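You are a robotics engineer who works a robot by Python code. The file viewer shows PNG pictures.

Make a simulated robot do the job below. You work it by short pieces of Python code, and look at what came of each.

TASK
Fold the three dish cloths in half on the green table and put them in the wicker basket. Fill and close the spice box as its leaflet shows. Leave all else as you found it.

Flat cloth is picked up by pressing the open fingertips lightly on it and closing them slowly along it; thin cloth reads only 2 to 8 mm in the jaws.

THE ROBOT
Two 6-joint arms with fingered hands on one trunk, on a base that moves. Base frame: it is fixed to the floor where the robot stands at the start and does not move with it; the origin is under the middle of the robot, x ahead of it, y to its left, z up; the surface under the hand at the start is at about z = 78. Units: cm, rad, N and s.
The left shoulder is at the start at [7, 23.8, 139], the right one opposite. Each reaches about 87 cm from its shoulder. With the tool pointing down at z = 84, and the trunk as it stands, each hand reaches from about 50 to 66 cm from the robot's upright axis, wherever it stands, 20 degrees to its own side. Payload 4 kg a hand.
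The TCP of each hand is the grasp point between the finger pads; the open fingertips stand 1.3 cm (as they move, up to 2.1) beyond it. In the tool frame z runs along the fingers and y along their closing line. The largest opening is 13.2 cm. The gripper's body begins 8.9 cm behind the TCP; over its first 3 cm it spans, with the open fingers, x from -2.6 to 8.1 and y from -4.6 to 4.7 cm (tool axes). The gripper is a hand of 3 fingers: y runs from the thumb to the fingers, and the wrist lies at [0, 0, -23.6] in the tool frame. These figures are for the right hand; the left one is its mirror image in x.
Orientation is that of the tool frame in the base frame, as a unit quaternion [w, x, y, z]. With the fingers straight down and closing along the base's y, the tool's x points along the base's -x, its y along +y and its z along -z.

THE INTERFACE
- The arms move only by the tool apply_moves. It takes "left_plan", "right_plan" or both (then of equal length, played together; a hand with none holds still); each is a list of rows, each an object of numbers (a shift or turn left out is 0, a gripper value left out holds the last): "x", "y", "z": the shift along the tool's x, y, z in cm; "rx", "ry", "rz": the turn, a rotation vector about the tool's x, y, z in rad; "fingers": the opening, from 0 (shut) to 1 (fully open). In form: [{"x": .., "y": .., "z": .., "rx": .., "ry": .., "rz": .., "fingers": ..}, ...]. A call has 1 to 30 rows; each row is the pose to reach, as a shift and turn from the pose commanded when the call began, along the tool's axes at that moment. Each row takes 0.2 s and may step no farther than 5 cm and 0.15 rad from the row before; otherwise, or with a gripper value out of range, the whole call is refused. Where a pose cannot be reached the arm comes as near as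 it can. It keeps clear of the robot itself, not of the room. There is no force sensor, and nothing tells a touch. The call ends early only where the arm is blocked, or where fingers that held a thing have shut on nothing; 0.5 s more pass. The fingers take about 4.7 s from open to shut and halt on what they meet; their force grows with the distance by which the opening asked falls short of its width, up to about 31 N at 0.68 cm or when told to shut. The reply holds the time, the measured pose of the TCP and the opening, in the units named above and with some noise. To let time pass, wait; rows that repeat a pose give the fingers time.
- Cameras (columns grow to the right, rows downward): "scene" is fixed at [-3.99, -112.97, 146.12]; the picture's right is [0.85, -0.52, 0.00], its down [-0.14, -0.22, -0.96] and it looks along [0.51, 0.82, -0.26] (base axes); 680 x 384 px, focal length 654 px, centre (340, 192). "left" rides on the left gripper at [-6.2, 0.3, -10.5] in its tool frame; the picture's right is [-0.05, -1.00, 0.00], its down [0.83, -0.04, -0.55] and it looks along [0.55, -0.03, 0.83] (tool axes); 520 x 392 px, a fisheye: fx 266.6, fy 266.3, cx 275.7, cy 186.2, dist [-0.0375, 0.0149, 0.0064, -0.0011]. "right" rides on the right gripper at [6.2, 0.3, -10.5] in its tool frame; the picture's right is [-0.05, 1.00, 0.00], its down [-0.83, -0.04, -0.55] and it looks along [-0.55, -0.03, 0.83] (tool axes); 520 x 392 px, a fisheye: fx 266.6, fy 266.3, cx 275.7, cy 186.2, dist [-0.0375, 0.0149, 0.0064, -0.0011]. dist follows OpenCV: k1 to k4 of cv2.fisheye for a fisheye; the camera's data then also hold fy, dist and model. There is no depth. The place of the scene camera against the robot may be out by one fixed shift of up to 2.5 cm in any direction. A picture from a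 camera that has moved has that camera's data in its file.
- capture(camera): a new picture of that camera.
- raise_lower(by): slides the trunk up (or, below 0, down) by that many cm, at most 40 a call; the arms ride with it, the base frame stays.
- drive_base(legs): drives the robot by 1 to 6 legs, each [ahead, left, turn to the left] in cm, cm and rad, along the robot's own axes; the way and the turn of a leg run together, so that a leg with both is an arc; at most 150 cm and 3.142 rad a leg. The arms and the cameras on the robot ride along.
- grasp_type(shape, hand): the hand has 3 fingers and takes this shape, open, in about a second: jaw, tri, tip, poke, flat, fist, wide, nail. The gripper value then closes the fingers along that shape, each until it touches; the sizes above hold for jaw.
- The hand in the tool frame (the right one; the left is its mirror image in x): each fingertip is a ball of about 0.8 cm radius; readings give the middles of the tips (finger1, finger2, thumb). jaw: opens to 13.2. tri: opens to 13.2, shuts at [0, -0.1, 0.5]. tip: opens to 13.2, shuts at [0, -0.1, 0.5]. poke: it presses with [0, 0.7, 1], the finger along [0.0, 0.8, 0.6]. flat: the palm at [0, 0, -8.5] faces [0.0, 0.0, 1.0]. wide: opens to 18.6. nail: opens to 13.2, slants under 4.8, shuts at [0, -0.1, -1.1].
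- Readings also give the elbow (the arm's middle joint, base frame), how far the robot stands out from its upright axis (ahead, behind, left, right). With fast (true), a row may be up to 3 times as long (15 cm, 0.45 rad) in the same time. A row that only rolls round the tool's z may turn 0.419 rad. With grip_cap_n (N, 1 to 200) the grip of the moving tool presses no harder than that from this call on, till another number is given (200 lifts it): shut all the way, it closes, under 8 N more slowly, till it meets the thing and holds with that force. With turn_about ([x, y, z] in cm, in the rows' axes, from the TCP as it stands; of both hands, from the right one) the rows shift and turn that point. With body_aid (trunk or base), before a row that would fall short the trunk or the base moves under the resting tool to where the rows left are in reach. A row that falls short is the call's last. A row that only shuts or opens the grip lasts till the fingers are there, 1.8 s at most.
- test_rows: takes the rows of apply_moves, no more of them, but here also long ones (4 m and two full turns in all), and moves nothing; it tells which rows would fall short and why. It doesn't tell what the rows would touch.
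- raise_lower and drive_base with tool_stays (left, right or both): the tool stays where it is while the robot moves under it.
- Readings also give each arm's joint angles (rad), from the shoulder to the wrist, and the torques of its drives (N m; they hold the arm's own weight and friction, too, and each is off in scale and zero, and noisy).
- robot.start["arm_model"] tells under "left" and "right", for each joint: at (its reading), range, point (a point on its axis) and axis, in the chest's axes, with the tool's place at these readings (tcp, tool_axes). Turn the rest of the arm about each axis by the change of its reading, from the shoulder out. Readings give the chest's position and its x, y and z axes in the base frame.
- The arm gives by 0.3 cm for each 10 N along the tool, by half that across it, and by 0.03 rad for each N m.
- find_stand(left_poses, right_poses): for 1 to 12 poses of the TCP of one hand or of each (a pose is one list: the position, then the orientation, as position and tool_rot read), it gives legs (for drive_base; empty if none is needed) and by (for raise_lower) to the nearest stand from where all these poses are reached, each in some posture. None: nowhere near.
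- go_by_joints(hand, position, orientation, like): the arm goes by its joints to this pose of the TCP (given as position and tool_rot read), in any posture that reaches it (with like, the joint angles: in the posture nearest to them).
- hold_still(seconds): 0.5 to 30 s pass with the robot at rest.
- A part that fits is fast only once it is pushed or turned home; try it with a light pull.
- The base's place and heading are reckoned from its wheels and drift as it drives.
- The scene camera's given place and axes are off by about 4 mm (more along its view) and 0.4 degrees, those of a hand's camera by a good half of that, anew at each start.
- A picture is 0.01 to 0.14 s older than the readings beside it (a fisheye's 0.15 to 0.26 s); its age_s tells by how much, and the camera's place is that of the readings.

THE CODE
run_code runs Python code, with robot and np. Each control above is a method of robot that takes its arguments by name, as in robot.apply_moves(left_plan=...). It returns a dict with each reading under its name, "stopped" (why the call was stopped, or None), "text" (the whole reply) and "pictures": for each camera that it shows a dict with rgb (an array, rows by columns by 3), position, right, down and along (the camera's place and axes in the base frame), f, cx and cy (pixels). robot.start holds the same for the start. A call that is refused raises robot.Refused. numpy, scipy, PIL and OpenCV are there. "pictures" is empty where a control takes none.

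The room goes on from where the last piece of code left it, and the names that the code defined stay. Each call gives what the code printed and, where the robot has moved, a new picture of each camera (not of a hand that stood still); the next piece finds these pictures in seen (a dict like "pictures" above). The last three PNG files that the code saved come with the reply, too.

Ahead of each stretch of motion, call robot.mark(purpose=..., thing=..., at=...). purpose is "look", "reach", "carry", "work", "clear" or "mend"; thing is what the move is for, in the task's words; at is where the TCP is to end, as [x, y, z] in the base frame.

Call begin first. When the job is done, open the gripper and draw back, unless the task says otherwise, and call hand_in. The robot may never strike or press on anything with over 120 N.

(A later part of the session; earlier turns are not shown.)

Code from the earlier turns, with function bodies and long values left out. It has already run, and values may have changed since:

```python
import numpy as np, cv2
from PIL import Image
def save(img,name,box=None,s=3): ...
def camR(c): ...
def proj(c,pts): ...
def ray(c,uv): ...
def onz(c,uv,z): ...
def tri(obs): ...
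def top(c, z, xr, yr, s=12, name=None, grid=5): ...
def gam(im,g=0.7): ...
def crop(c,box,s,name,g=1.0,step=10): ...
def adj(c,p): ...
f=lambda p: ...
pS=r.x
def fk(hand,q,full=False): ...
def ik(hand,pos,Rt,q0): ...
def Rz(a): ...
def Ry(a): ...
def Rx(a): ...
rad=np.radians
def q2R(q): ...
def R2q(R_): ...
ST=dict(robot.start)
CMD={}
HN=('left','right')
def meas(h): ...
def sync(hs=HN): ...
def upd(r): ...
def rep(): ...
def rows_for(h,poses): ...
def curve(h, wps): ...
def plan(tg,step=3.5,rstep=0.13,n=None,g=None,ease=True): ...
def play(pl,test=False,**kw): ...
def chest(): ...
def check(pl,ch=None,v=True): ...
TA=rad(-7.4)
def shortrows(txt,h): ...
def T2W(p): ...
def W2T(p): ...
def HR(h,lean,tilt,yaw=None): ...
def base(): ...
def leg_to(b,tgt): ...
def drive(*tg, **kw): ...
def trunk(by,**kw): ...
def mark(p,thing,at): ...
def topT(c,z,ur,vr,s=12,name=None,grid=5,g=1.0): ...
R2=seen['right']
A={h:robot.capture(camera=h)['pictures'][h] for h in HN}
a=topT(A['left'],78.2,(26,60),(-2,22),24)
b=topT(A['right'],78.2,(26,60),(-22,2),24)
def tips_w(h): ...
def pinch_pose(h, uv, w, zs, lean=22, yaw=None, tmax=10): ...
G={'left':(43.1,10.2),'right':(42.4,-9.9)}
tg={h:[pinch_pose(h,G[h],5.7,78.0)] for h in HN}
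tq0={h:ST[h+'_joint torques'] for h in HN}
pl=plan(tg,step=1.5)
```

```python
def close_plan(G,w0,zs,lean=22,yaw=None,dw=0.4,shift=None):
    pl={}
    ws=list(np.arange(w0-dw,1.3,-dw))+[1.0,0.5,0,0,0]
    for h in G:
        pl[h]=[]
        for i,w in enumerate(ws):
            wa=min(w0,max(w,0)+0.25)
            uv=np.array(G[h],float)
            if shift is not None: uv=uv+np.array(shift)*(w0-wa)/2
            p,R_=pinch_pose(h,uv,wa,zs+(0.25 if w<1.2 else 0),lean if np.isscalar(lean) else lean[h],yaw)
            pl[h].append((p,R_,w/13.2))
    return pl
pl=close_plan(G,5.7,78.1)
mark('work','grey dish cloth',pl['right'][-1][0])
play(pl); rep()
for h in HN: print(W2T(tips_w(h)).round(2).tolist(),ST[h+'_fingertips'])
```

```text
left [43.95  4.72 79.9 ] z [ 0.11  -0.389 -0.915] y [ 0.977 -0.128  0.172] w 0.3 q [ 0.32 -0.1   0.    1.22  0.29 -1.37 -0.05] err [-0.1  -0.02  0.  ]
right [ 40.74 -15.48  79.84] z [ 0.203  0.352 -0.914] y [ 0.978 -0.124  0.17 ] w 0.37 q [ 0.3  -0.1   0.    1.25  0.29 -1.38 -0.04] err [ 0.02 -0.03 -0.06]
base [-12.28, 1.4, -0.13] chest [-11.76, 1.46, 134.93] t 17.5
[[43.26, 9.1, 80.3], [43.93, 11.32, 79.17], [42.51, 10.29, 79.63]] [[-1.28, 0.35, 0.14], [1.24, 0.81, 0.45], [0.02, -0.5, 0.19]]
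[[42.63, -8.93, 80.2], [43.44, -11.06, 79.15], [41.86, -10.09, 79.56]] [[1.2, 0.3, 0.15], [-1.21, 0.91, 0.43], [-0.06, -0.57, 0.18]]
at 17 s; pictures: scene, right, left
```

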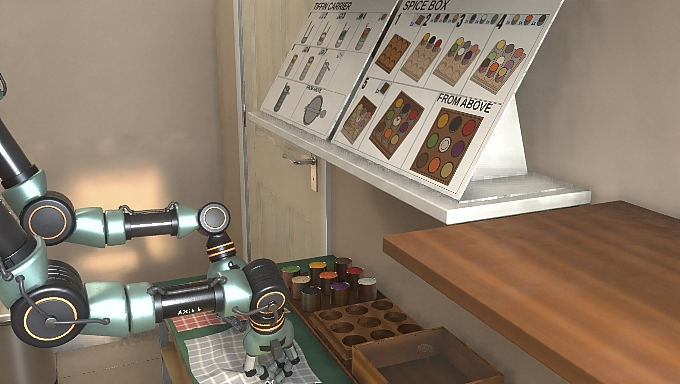

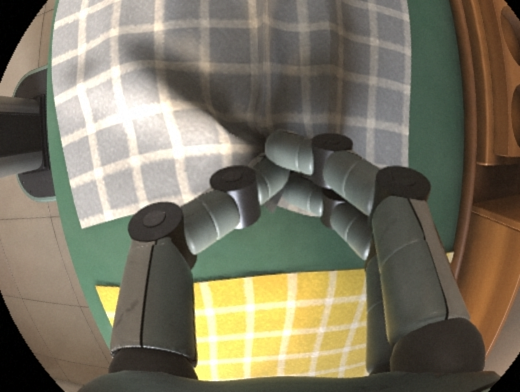

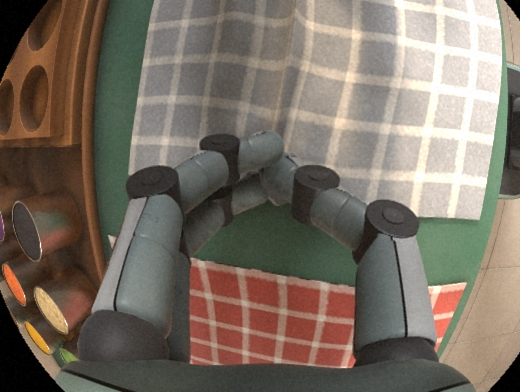

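```python
def both(name='a.png',box=(130,40,420,280),s=2.6,g=0.75,src=None):
    src=src or seen
    ims=[np.array(Image.fromarray(gam(src[h]['rgb'],g)).crop(box).resize((int((box[2]-box[0])*s),int((box[3]-box[1])*s)),Image.BICUBIC)) for h in HN]
    Image.fromarray(np.hstack(ims)).save(name)
both('a.png',(190,70,380,240),4)
a=topT(seen['left'],78.3,(26,60),(-2,22),24); b=topT(seen['right'],78.3,(26,60),(-22,2),24)
Image.fromarray(np.hstack([a,b])).save('b.png')
```

```text
at 17 s; pictures: a.png, b.png
```

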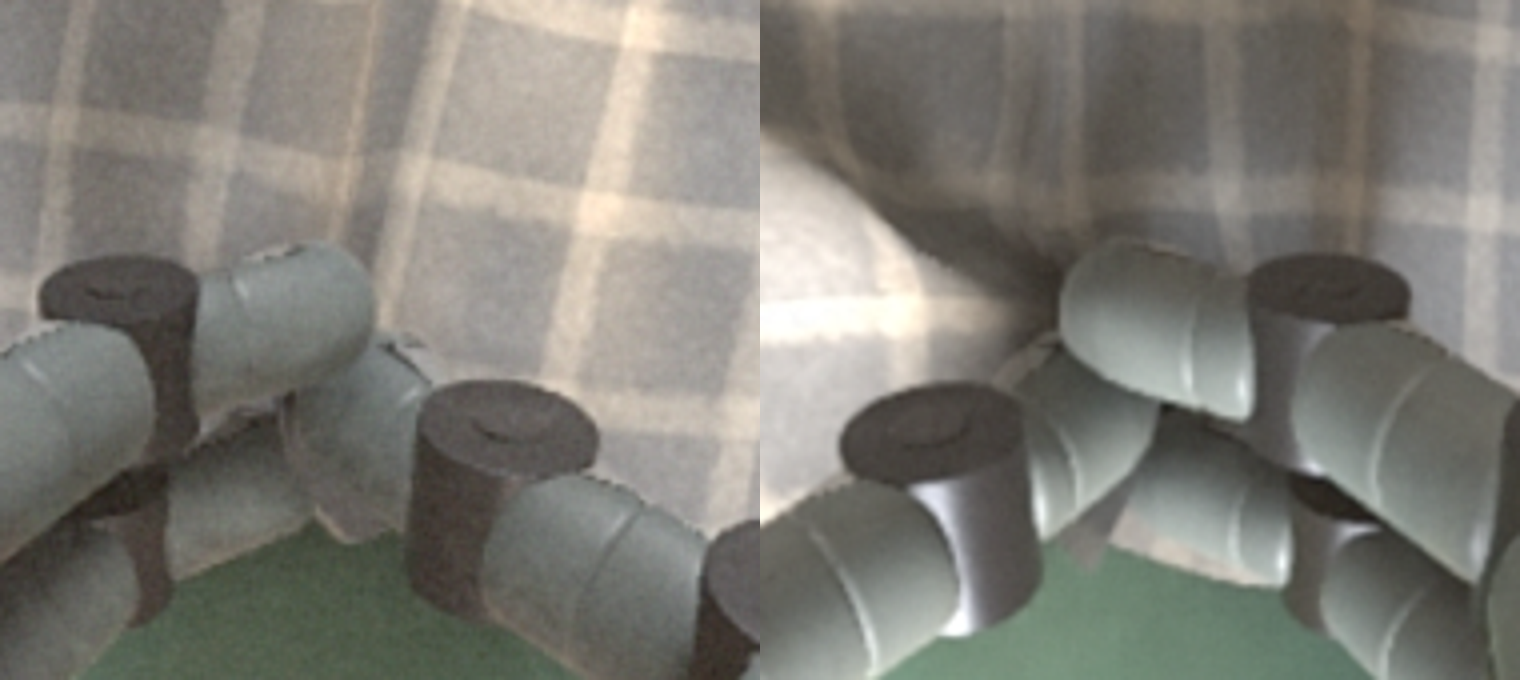

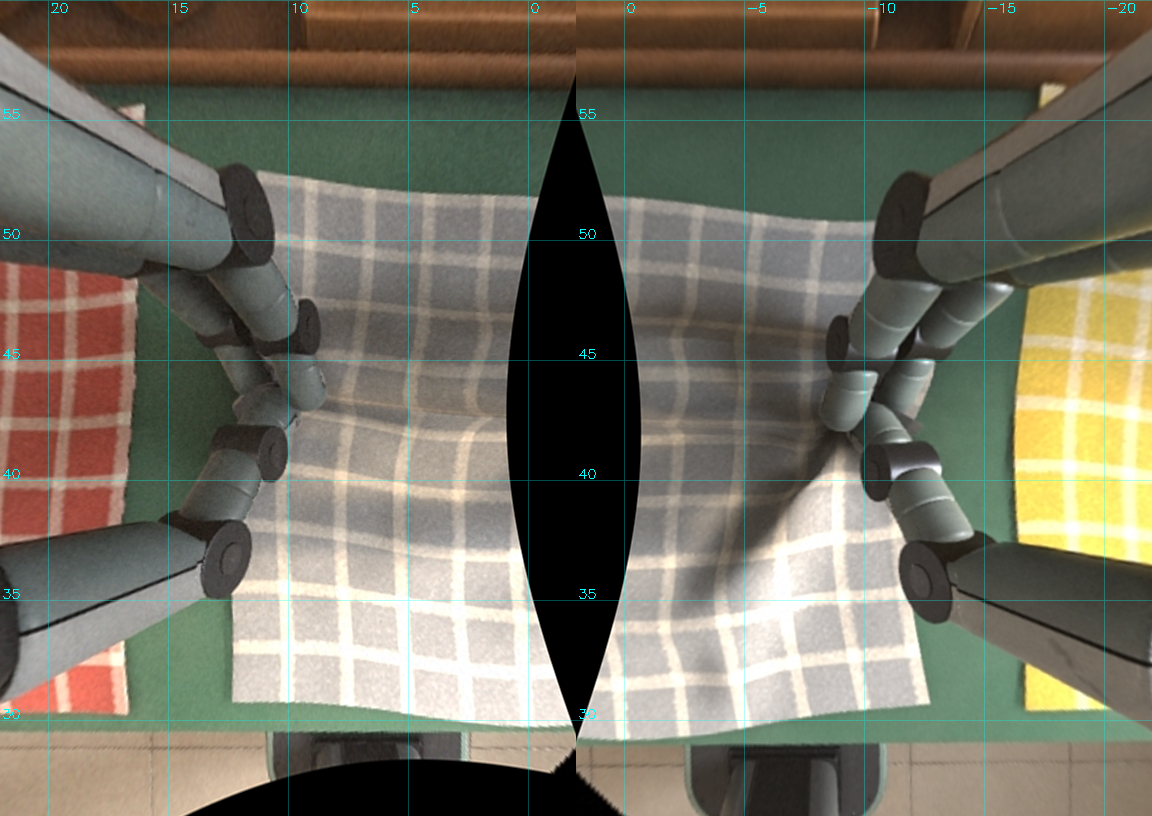

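```python
def Tp(h): return W2T(CMD[h][0])
tg={h:[(T2W(Tp(h)+[0.5,0,4]),CMD[h][1]),(T2W(Tp(h)+[3,0,11]),HR(h,22,12))] for h in HN}
pl=plan(tg,step=1.3,g=0); check(pl)
mark('work','grey dish cloth',pl['right'][-1][0])
play(pl); rep()
for h in HN: print(W2T(tips_w(h)).round(2).tolist(),ST[h+'_fingertips'])
```

```text
left 11 worst [0.004 0.   ] min [ 0.33 -0.12  0.    1.23  0.27 -1.62 -0.04] max [ 0.41 -0.1   0.    1.42  0.29 -1.38  0.03]
right 11 worst [0.005 0.   ] min [ 0.3  -0.12  0.    1.27  0.26 -1.63 -0.04] max [ 0.39 -0.11  0.    1.46  0.28 -1.39  0.04]
left [46.99  4.31 90.92] z [ 0.141 -0.397 -0.907] y [ 0.971 -0.123  0.205] w 0.23 q [ 0.4  -0.12  0.    1.44  0.27 -1.62  0.04] err [-0.04 -0.04  0.02]
right [ 43.77 -15.85  90.82] z [ 0.234  0.349 -0.907] y [ 0.971 -0.124  0.202] w 0.07 q [ 0.38 -0.12  0.    1.47  0.26 -1.63  0.04] err [ 0.07 -0.02 -0.08]
base [-12.28, 1.39, -0.13] chest [-11.71, 1.45, 134.93] t 20.1
[[46.27, 9.16, 91.28], [47.01, 11.31, 90.22], [45.59, 10.27, 90.64]] [[-1.2, 0.29, 0.15], [1.24, 0.81, 0.45], [0.02, -0.5, 0.19]]
[[45.46, -8.92, 91.1], [46.52, -10.99, 90.11], [45.17, -10.0, 90.56]] [[1.18, 0.07, 0.19], [-1.19, 0.91, 0.5], [0.0, -0.32, 0.21]]
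at 20 s; pictures: scene, right, left
```

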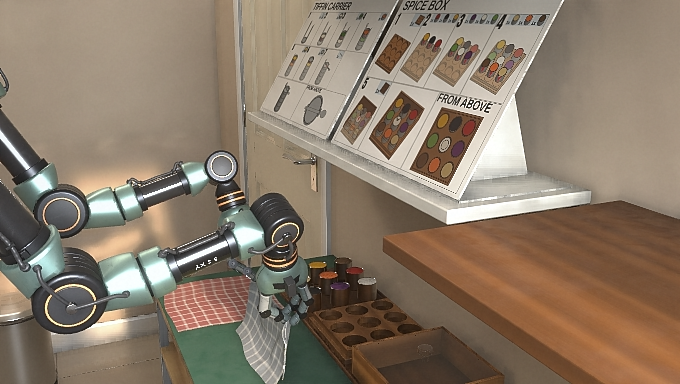

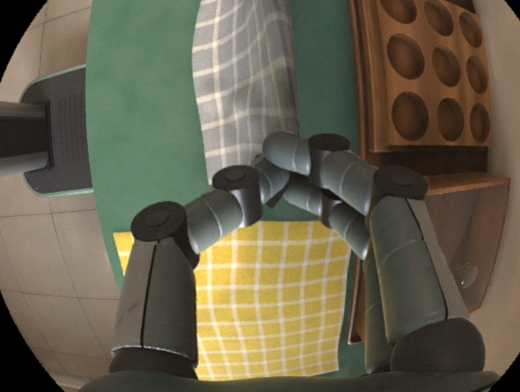

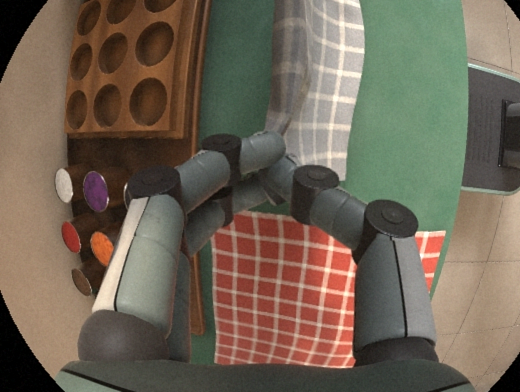

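```python
def scene_avg(n=4):
    fr=[robot.capture(camera='scene')['pictures']['scene'] for _ in range(n)]
    c=adj(fr[0],pS); c['rgb']=np.mean([f['rgb'].astype(float) for f in fr],0).astype(np.uint8); return c
c=scene_avg(); crop(c,(200,250,340,384),8,'a.png',0.8)
both('b.png',(170,0,380,240),3.6)
```

```text
at 21 s; pictures: a.png, b.png
```

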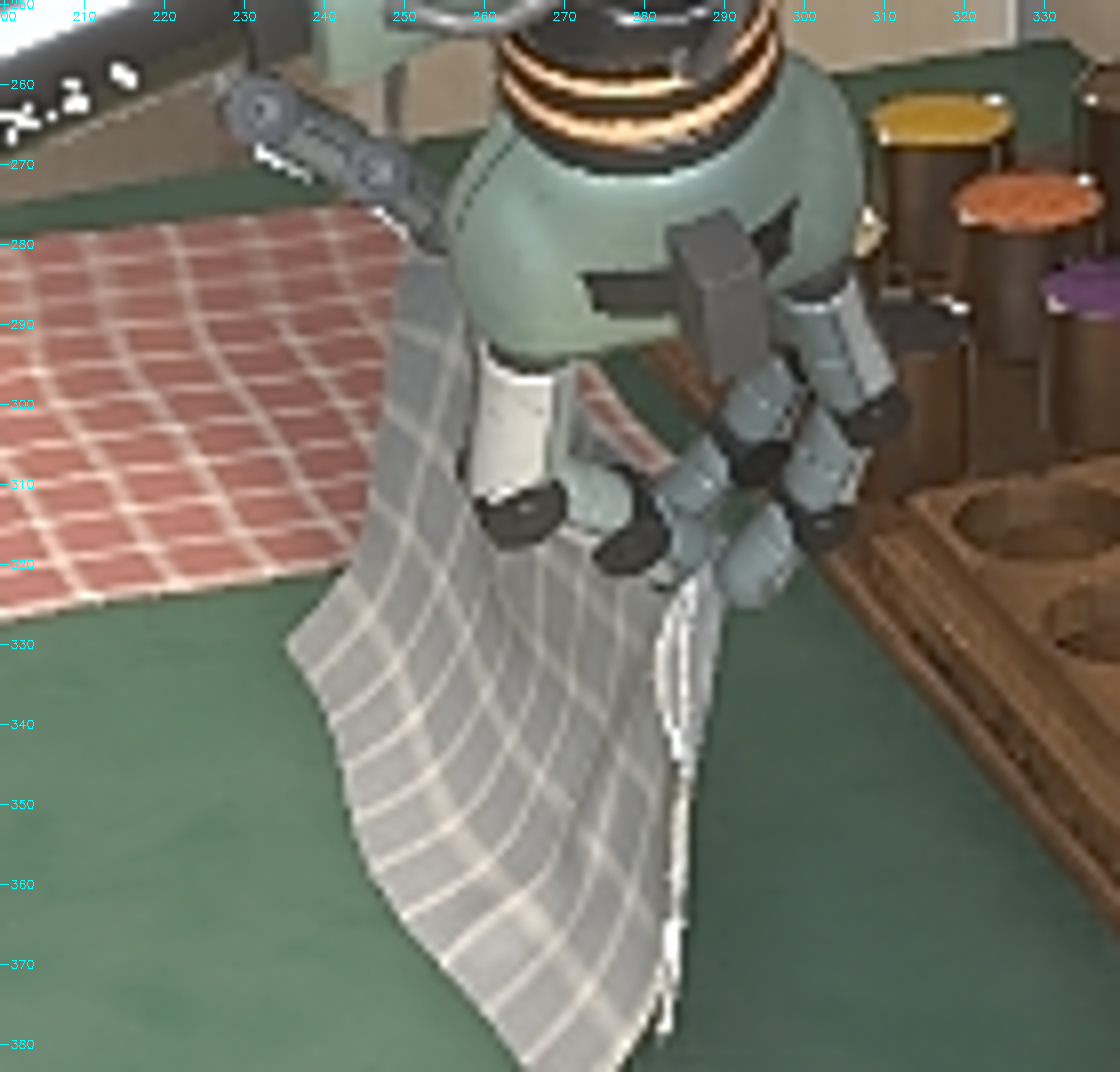

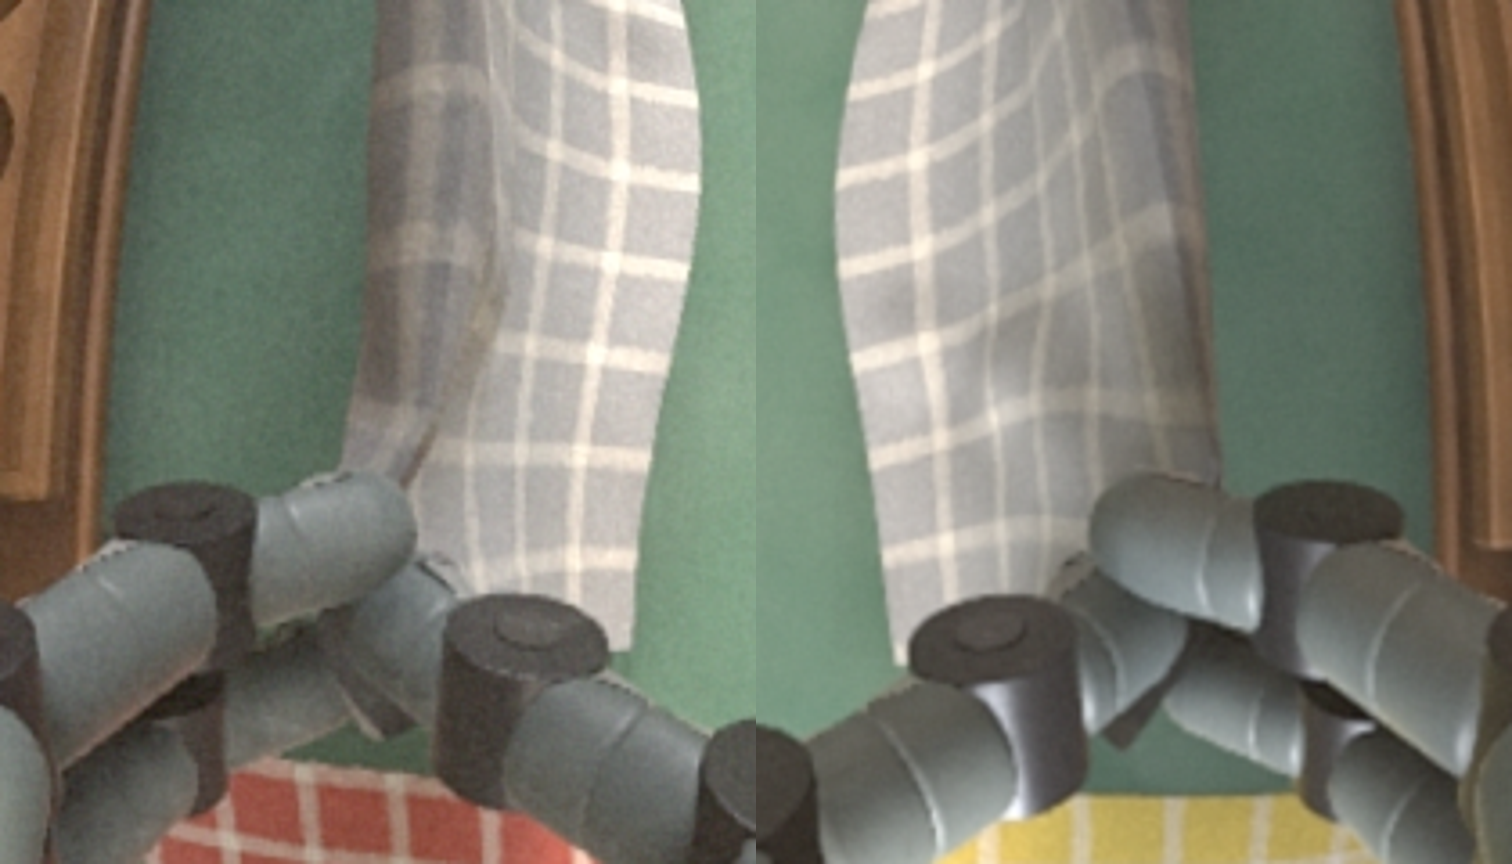

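```python
def camT(h):
    c=dict(seen[h]); p,R_=meas(h); c['position']=R_.T@(c['position']-p)
    for k in('right','down','along'): c[k]=R_.T@c[k]
    return c
ct=camT('right'); print(ct['position'])
def onx(c,uv,x):
    d=ray(c,uv); t=(x-c['position'][0])/d[...,0]; return c['position']+d*t[...,None]
print('shut thumb DIP,PIP',onx(ct,[[233,175],[156,216]],1.05).round(1).tolist(),'finger',onx(ct,[[329,141],[404,177]],2.25).round(1).tolist())
print('5.7 thumb DIP,PIP',onx(ct,[[169,182],[108,235]],1.05).round(1).tolist(),'finger',onx(ct,[[405,143],[459,189]],2.25).round(1).tolist())
print('open thumb DIP,PIP',onx(ct,[[116,187],[107,235]],1.05).round(1).tolist(),'finger',onx(ct,[[448,148],[468,195]],2.25).round(1).tolist())
print(proj(ct,np.array(ST['right_fingertips'])))
def onv(c,uv,v):
    d=W2T(ray(c,uv)); p=W2T(c['position']); t=(v-p[1])/d[...,1]; return p+d*t[...,None]
print('far layer corner',onv(c,[282.5,379],-12.5).round(1),'near layer left corner',W2T(onz(c,[235,330],78.3)).round(1))
```

```text
[  6.20697299   0.26170526 -10.45969391]
shut thumb DIP,PIP [[1.0, -1.6, -1.8], [1.0, -4.0, -4.2]] finger [[2.2, 2.0, -1.7], [2.2, 3.9, -4.3]]
5.7 thumb DIP,PIP [[1.0, -4.2, -2.1], [1.0, -5.6, -5.2]] finger [[2.2, 5.0, -1.9], [2.2, 5.5, -5.1]]
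open thumb DIP,PIP [[1.0, -6.9, -2.2], [1.0, -5.6, -5.2]] finger [[2.2, 6.9, -2.3], [2.3, 5.7, -5.4]]
[[276.89735233 147.25016978]
 [296.11804521 187.07680736]
 [269.74018803 170.43326971]]
far layer corner [ 43.8 -12.5  79.8] near layer left corner [41.6 12.2 78.3]
at 21 s; pictures: none, as the robot has not moved
```

```python
Lh,Rh='left','right'
V={'left':Tp('left')[1],'right':Tp('right')[1]}; dU={'left':0.3,'right':-0.3}
way=[(51.5,94.5,12),(48.5,92,14),(41.5,85.5,22),(34.2,80.5,28)]
tg={h:[(T2W([u+dU[h],V[h],z]),HR(h,22,t)) for u,z,t in way] for h in HN}
pl=plan(tg,step=1.6,g=0); check(pl); 
r=robot.test_rows(**{h+'_plan':rows_for(h,pl[h][:30]) for h in HN}); print(r['text'][:300], len(pl['left']))
if 'every row' in r['text']:
    mark('work','grey dish cloth',pl['right'][-1][0]); play(pl); rep()
```

```text
left 28 worst [0.004 0.   ] min [-0.16 -0.15  0.    1.2   0.26 -1.62 -0.23] max [ 0.62 -0.1   0.    1.72  0.29 -1.12  0.05]
right 28 worst [0.004 0.   ] min [-0.18 -0.16  0.    1.24  0.25 -1.63 -0.23] max [ 0.6  -0.11  0.    1.74  0.28 -1.12  0.06]
every row is in reach
left fingertips at the last pose, as now bent (base frame): [[35.5, 4.6, 80.9], [36.7, 6.6, 80.2], [35.1, 5.8, 80.1]]
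right fingertips at the last pose, as now bent (base frame): [[32.5, -13.2, 80.7], [33.5, -15.4, 80.1], [32.1, -14.3, 80.1]] 28
left [35.4   5.82 80.56] z [ 0.379 -0.428 -0.821] y [ 0.879 -0.111  0.463] w 0.23 q [-0.16 -0.15  0.    1.73  0.29 -1.13 -0.22] err [-0.15 -0.02  0.06]
right [ 32.39 -14.41  80.41] z [ 0.478  0.316 -0.82 ] y [ 0.876 -0.109  0.469] w 0.05 q [-0.18 -0.16  0.    1.74  0.28 -1.12 -0.23] err [ 0.07 -0.06 -0.09]
base [-12.28, 1.39, -0.13] chest [-11.93, 1.48, 134.93] t 27.2
at 27 s; pictures: scene, right, left
```

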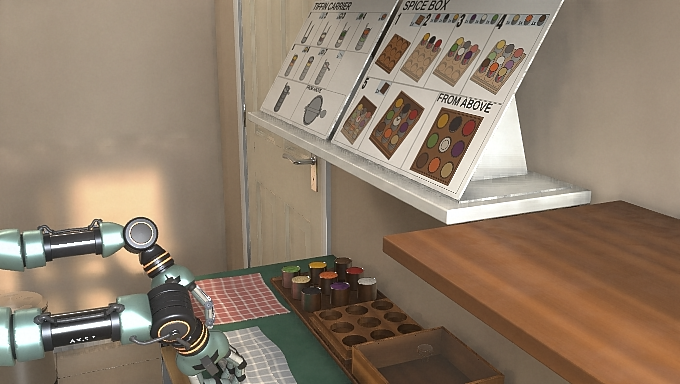

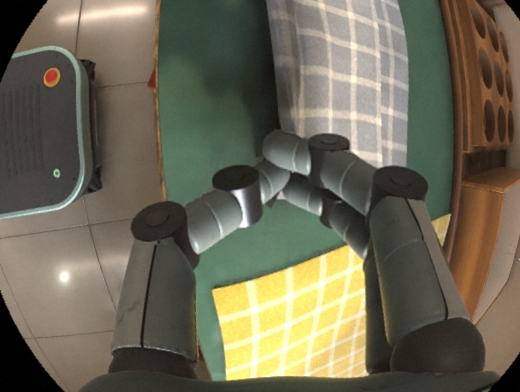

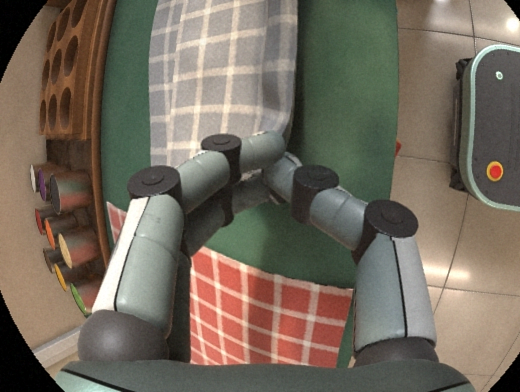

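```python
def seq(h,items):
    # items: (dT from the commanded pose, R or None, opening cm)
    p0,R0=CMD[h]
    return [(p0+T2W(d),R0 if R_ is None else R_,None if w is None else w/13.2) for d,R_,w in items]
def cat(a,b): return {h:a[h]+b[h] for h in a}
def plan_from(pl,tg,**kw):
    keep=dict(CMD)
    for h in pl: CMD[h]=(np.array(pl[h][-1][0]),pl[h][-1][1])
    try: b=plan(tg,**kw)
    finally: CMD.update(keep)
    return cat(pl,b)
pl={h:seq(h,[((0,0,0.1),None,1.5),((0,0,0.3),None,2.5),((-0.1,0,0.6),None,3.5),((-0.3,0,1.0),None,4),((-0.5,0,1.6),None,4)]) for h in HN}
pl=plan_from(pl,{h:[(T2W([36,V[h],85]),HR(h,22,20)),(T2W([43,V[h],86.5]),HR(h,22,5))] for h in HN},step=2,g=4/13.2)
check(pl); mark('clear','grey dish cloth',pl['right'][-1][0]); play(pl); rep()
def cloth_view(vc=0,z=78.5,name='a.png',ur=(26,58)):
    A={h:robot.capture(camera=h)['pictures'][h] for h in HN}
    a=topT(A['left'],z,ur,(vc-4,vc+18),28); b=topT(A['right'],z,ur,(vc-18,vc+4),28)
    Image.fromarray(np.hstack([a,b])).save(name); return A
A=cloth_view(); crop(scene_avg(),(170,270,330,384),7,'b.png',0.8);
```

```text
left 12 worst [0.003 0.   ] min [-0.18 -0.16  0.    1.33  0.24 -1.62 -0.23] max [ 0.39 -0.11  0.    1.79  0.29 -1.12  0.04]
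right 12 worst [0.004 0.   ] min [-0.2  -0.18  0.    1.34  0.23 -1.62 -0.23] max [ 0.38 -0.11  0.    1.81  0.28 -1.12  0.05]
left [43.98  4.73 86.5 ] z [ 0.029 -0.382 -0.924] y [ 0.988 -0.127  0.084] w 3.98 q [ 0.37 -0.11  0.    1.36  0.28 -1.63  0.05] err [ 0.   -0.02  0.  ]
right [ 41.43 -15.6   86.41] z [ 0.126  0.362 -0.923] y [ 0.988 -0.127  0.085] w 3.86 q [ 0.37 -0.11  0.    1.35  0.28 -1.63  0.05] err [ 0.09 -0.07 -0.09]
base [-12.28, 1.39, -0.13] chest [-11.64, 1.43, 134.93] t 30.7
at 31 s; pictures: scene, right, left, a.png, b.png
```

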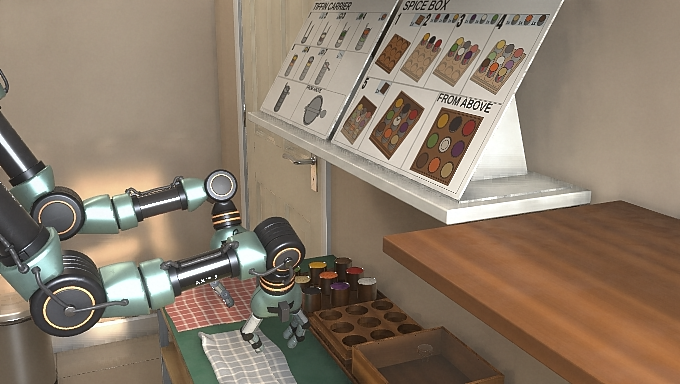

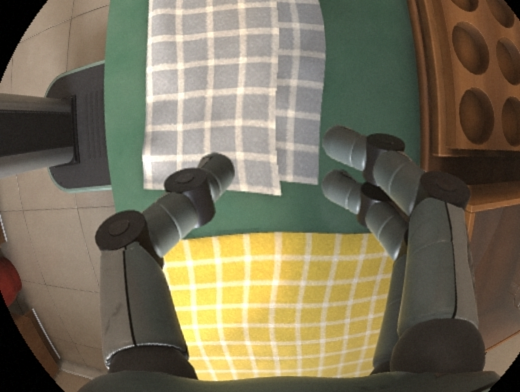

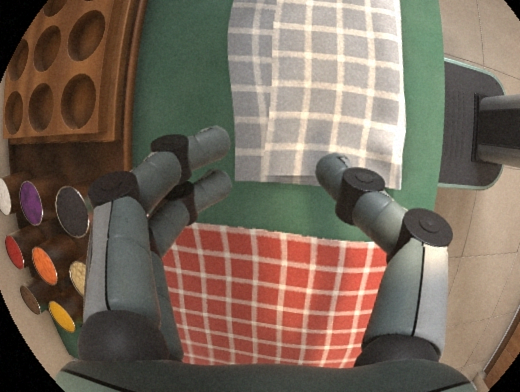

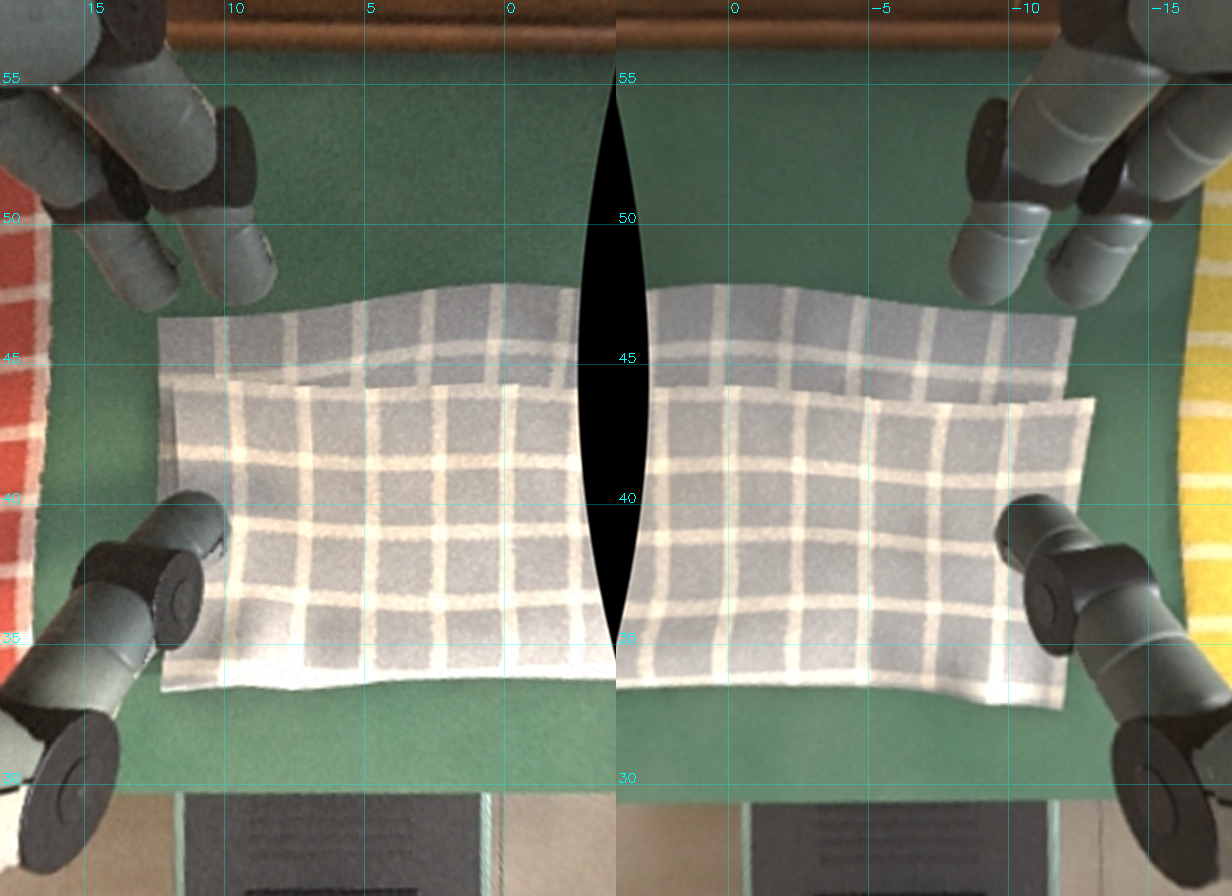

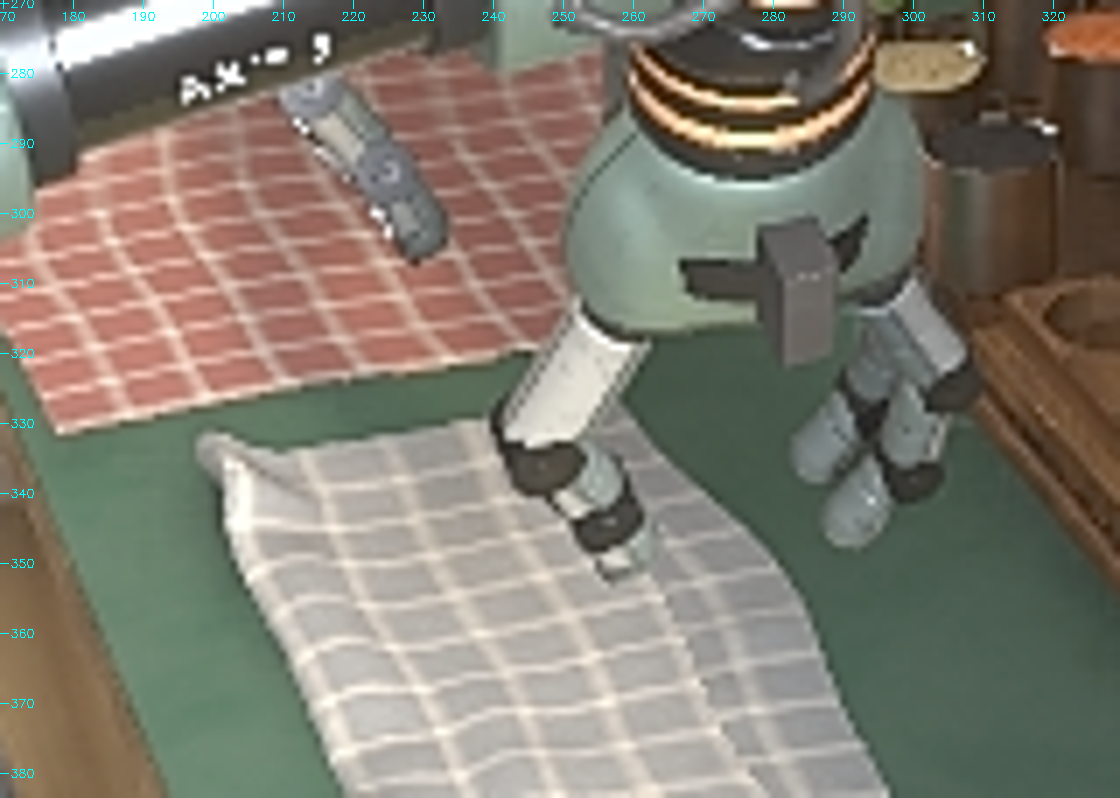

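```python
def finger_pose(h,uv,w,zs,lean=22,tilt=-6,yaw=None):
    R_=HR(h,lean,tilt,yaw)
    t=np.array([[1.2,w/2+.8,.51],[-1.2,w/2+.8,.51]])@R_.T; t=t[np.argmin(t[:,2])]
    return T2W([uv[0],uv[1],zs+0.8])-t,R_
F={'left':(42.3,9.0),'right':(41.7,-9.3)}; Dg={'left':(2.6,0.3),'right':(3.1,0.4)}
pl=plan({h:[finger_pose(h,F[h],4,80.5),finger_pose(h,F[h],4,78.5)] for h in HN},step=1.5); check(pl)
mark('work','grey dish cloth',pl['right'][-1][0]); play(pl); rep()
for h in HN: print(W2T(tips_w(h)).round(2).tolist())
pl=plan({h:[finger_pose(h,np.add(F[h],Dg[h]),4,78.5)] for h in HN},step=0.5); play(pl); rep()
A=cloth_view()
```

```text
left 7 worst [0. 0.] min [ 0.37 -0.15  0.    1.08  0.25 -1.66  0.05] max [ 0.42 -0.12  0.    1.34  0.27 -1.59  0.09]
right 7 worst [0. 0.] min [ 0.35 -0.15  0.    1.13  0.25 -1.67  0.06] max [ 0.4  -0.12  0.    1.35  0.26 -1.6   0.1 ]
left [40.33  2.88 80.51] z [-0.144 -0.359 -0.922] y [ 0.986 -0.126 -0.105] w 3.98 q [ 0.42 -0.14  0.    1.09  0.26 -1.59  0.08] err [ 0.01 -0.03 -0.  ]
right [ 37.64 -13.37  80.42] z [-0.052  0.382 -0.923] y [ 0.986 -0.128 -0.109] w 3.86 q [ 0.4  -0.13  0.    1.13  0.26 -1.61  0.08] err [ 0.03 -0.04 -0.09]
base [-12.28, 1.39, -0.13] chest [-11.72, 1.44, 134.93] t 32.7
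[[42.44, 6.7, 80.19], [42.35, 9.04, 79.31], [36.67, 7.93, 80.42]]
[[41.81, -7.04, 80.04], [41.7, -9.4, 79.23], [36.1, -8.27, 80.22]]
left [42.89  2.87 80.5 ] z [-0.144 -0.359 -0.922] y [ 0.986 -0.126 -0.105] w 3.98 q [ 0.52 -0.13  0.    0.94  0.28 -1.54  0.06] err [-0.05 -0.   -0.01]
right [ 40.78 -13.39  80.44] z [-0.052  0.382 -0.923] y [ 0.986 -0.128 -0.109] w 3.86 q [ 0.52 -0.13  0.    0.93  0.28 -1.54  0.07] err [ 0.05 -0.05 -0.07]
base [-12.28, 1.39, -0.13] chest [-11.66, 1.44, 134.93] t 34.5
at 35 s; pictures: scene, right, left, a.png
```

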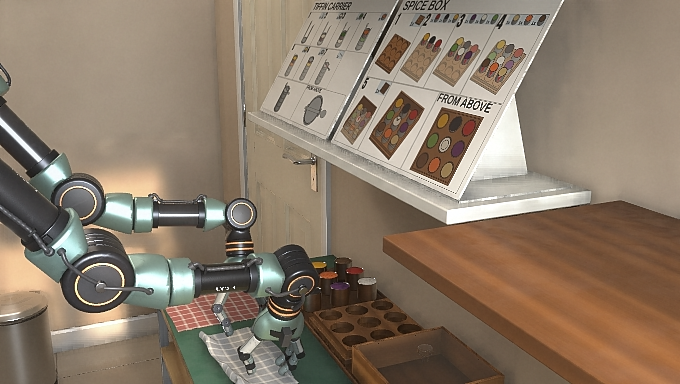

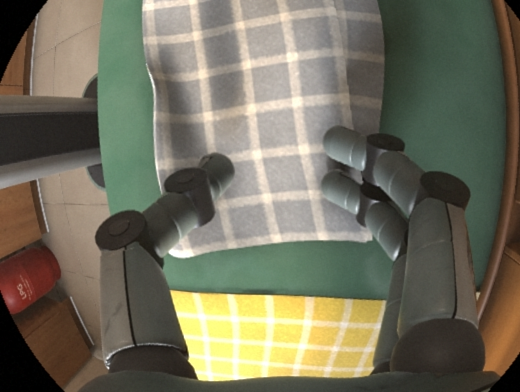

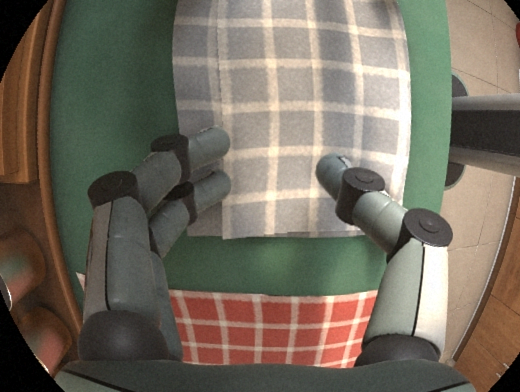

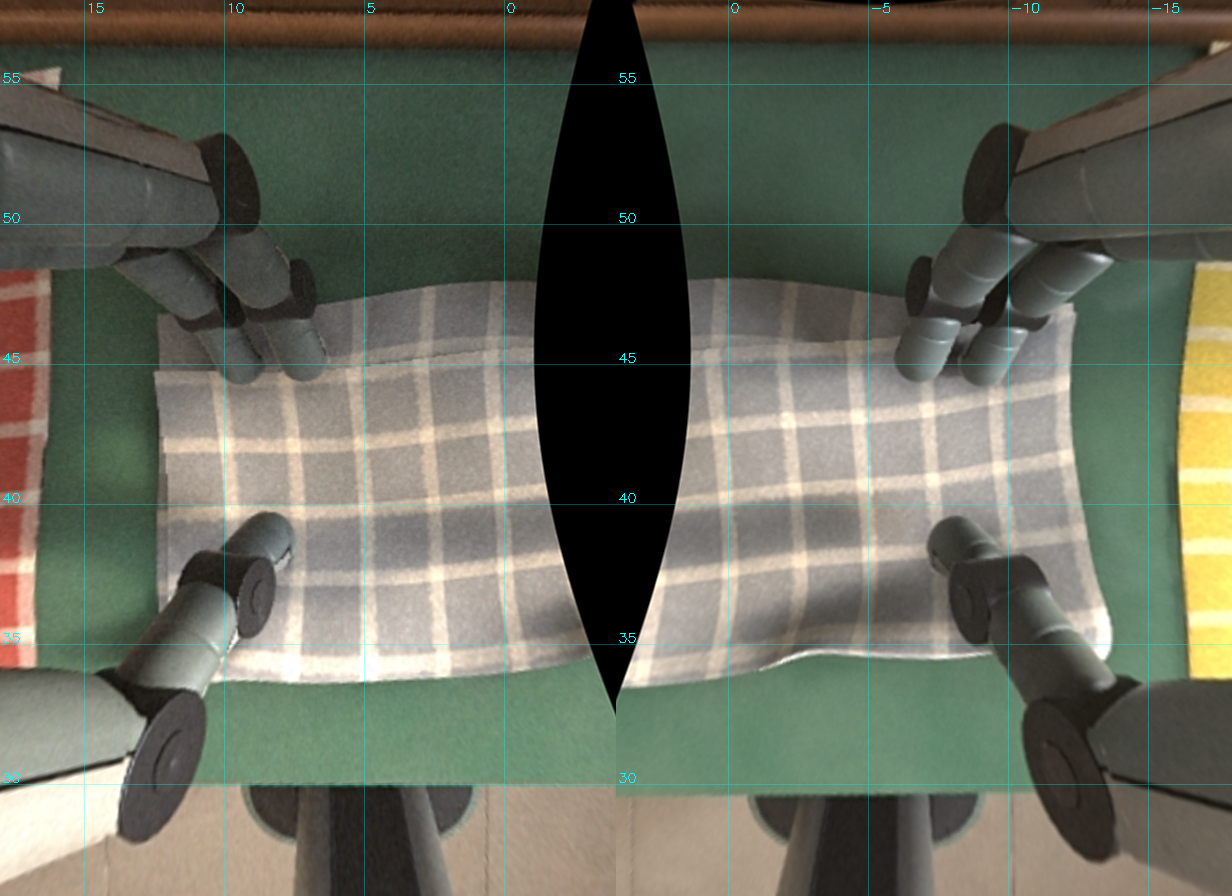

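```python
crop(scene_avg(),(185,305,315,384),10,'a.png',0.8)
crop(A['right'],(110,0,400,290),3.5,'b.png',0.8,20);
for h in HN: print(W2T(tips_w(h)).round(2).tolist())
```

```text
[[44.98, 7.02, 80.18], [44.89, 9.36, 79.3], [39.21, 8.25, 80.41]]
[[44.93, -6.66, 80.06], [44.81, -9.02, 79.25], [39.22, -7.88, 80.24]]
at 35 s; pictures: a.png, b.png
```

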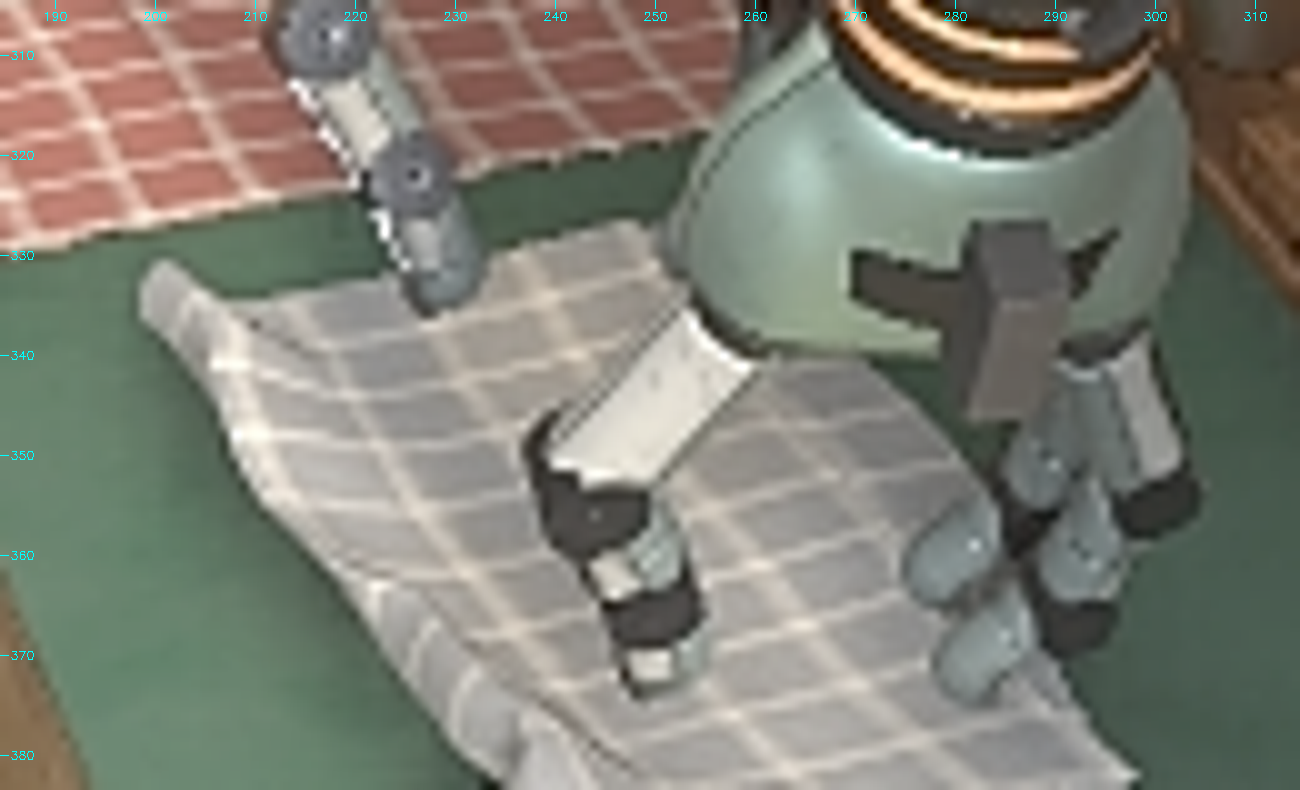

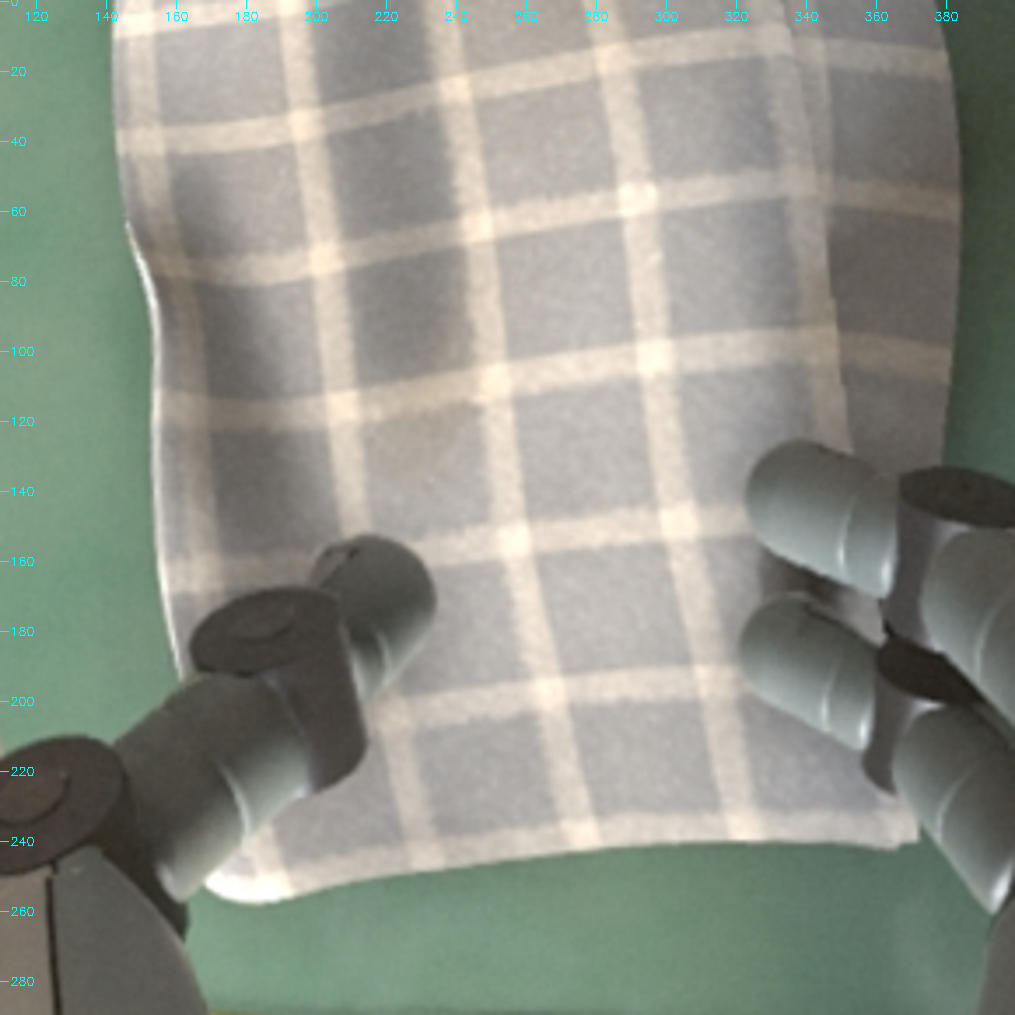

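```python
h='left'
pl={h:[(*finger_pose(h,uv,4,z),None) for uv,z in [((44.4,9.3),79.2),((43,9.2),79.4),((42.3,9.2),78.9),((42.3,9.2),78.35),((42.3,9.2),78.35),((42.7,9.2),78.35),((43.2,9.2),78.35),((43.7,9.2),78.35),((44.2,9.2),78.35),((44.6,9.2),78.35),((44.6,9.2),78.35)]]}
mark('mend','grey dish cloth',pl[h][-1][0]); play(pl); print(W2T(tips_w(h)).round(2).tolist())
pl=plan({h:[(CMD[h][0]+[0,0,2],CMD[h][1]),(T2W([41,{'left':10.3,'right':-10}[h],87]),HR(h,22,5))] for h in HN},step=2)
check(pl); mark('clear','grey dish cloth',pl['right'][-1][0]); play(pl)
A=cloth_view(); crop(scene_avg(),(185,305,315,384),10,'b.png',0.8);
```

```text
[[44.67, 6.93, 80.06], [44.34, 9.2, 79.09], [38.9, 8.16, 80.29]]
left 5 worst [0.002 0.   ] min [ 0.31 -0.14  0.    0.98  0.26 -1.67  0.05] max [ 0.51 -0.12  0.    1.45  0.28 -1.57  0.08]
right 5 worst [0.002 0.   ] min [ 0.31 -0.14  0.    0.97  0.26 -1.67  0.06] max [ 0.52 -0.13  0.    1.46  0.28 -1.57  0.09]
at 38 s; pictures: scene, right, left, a.png, b.png
```

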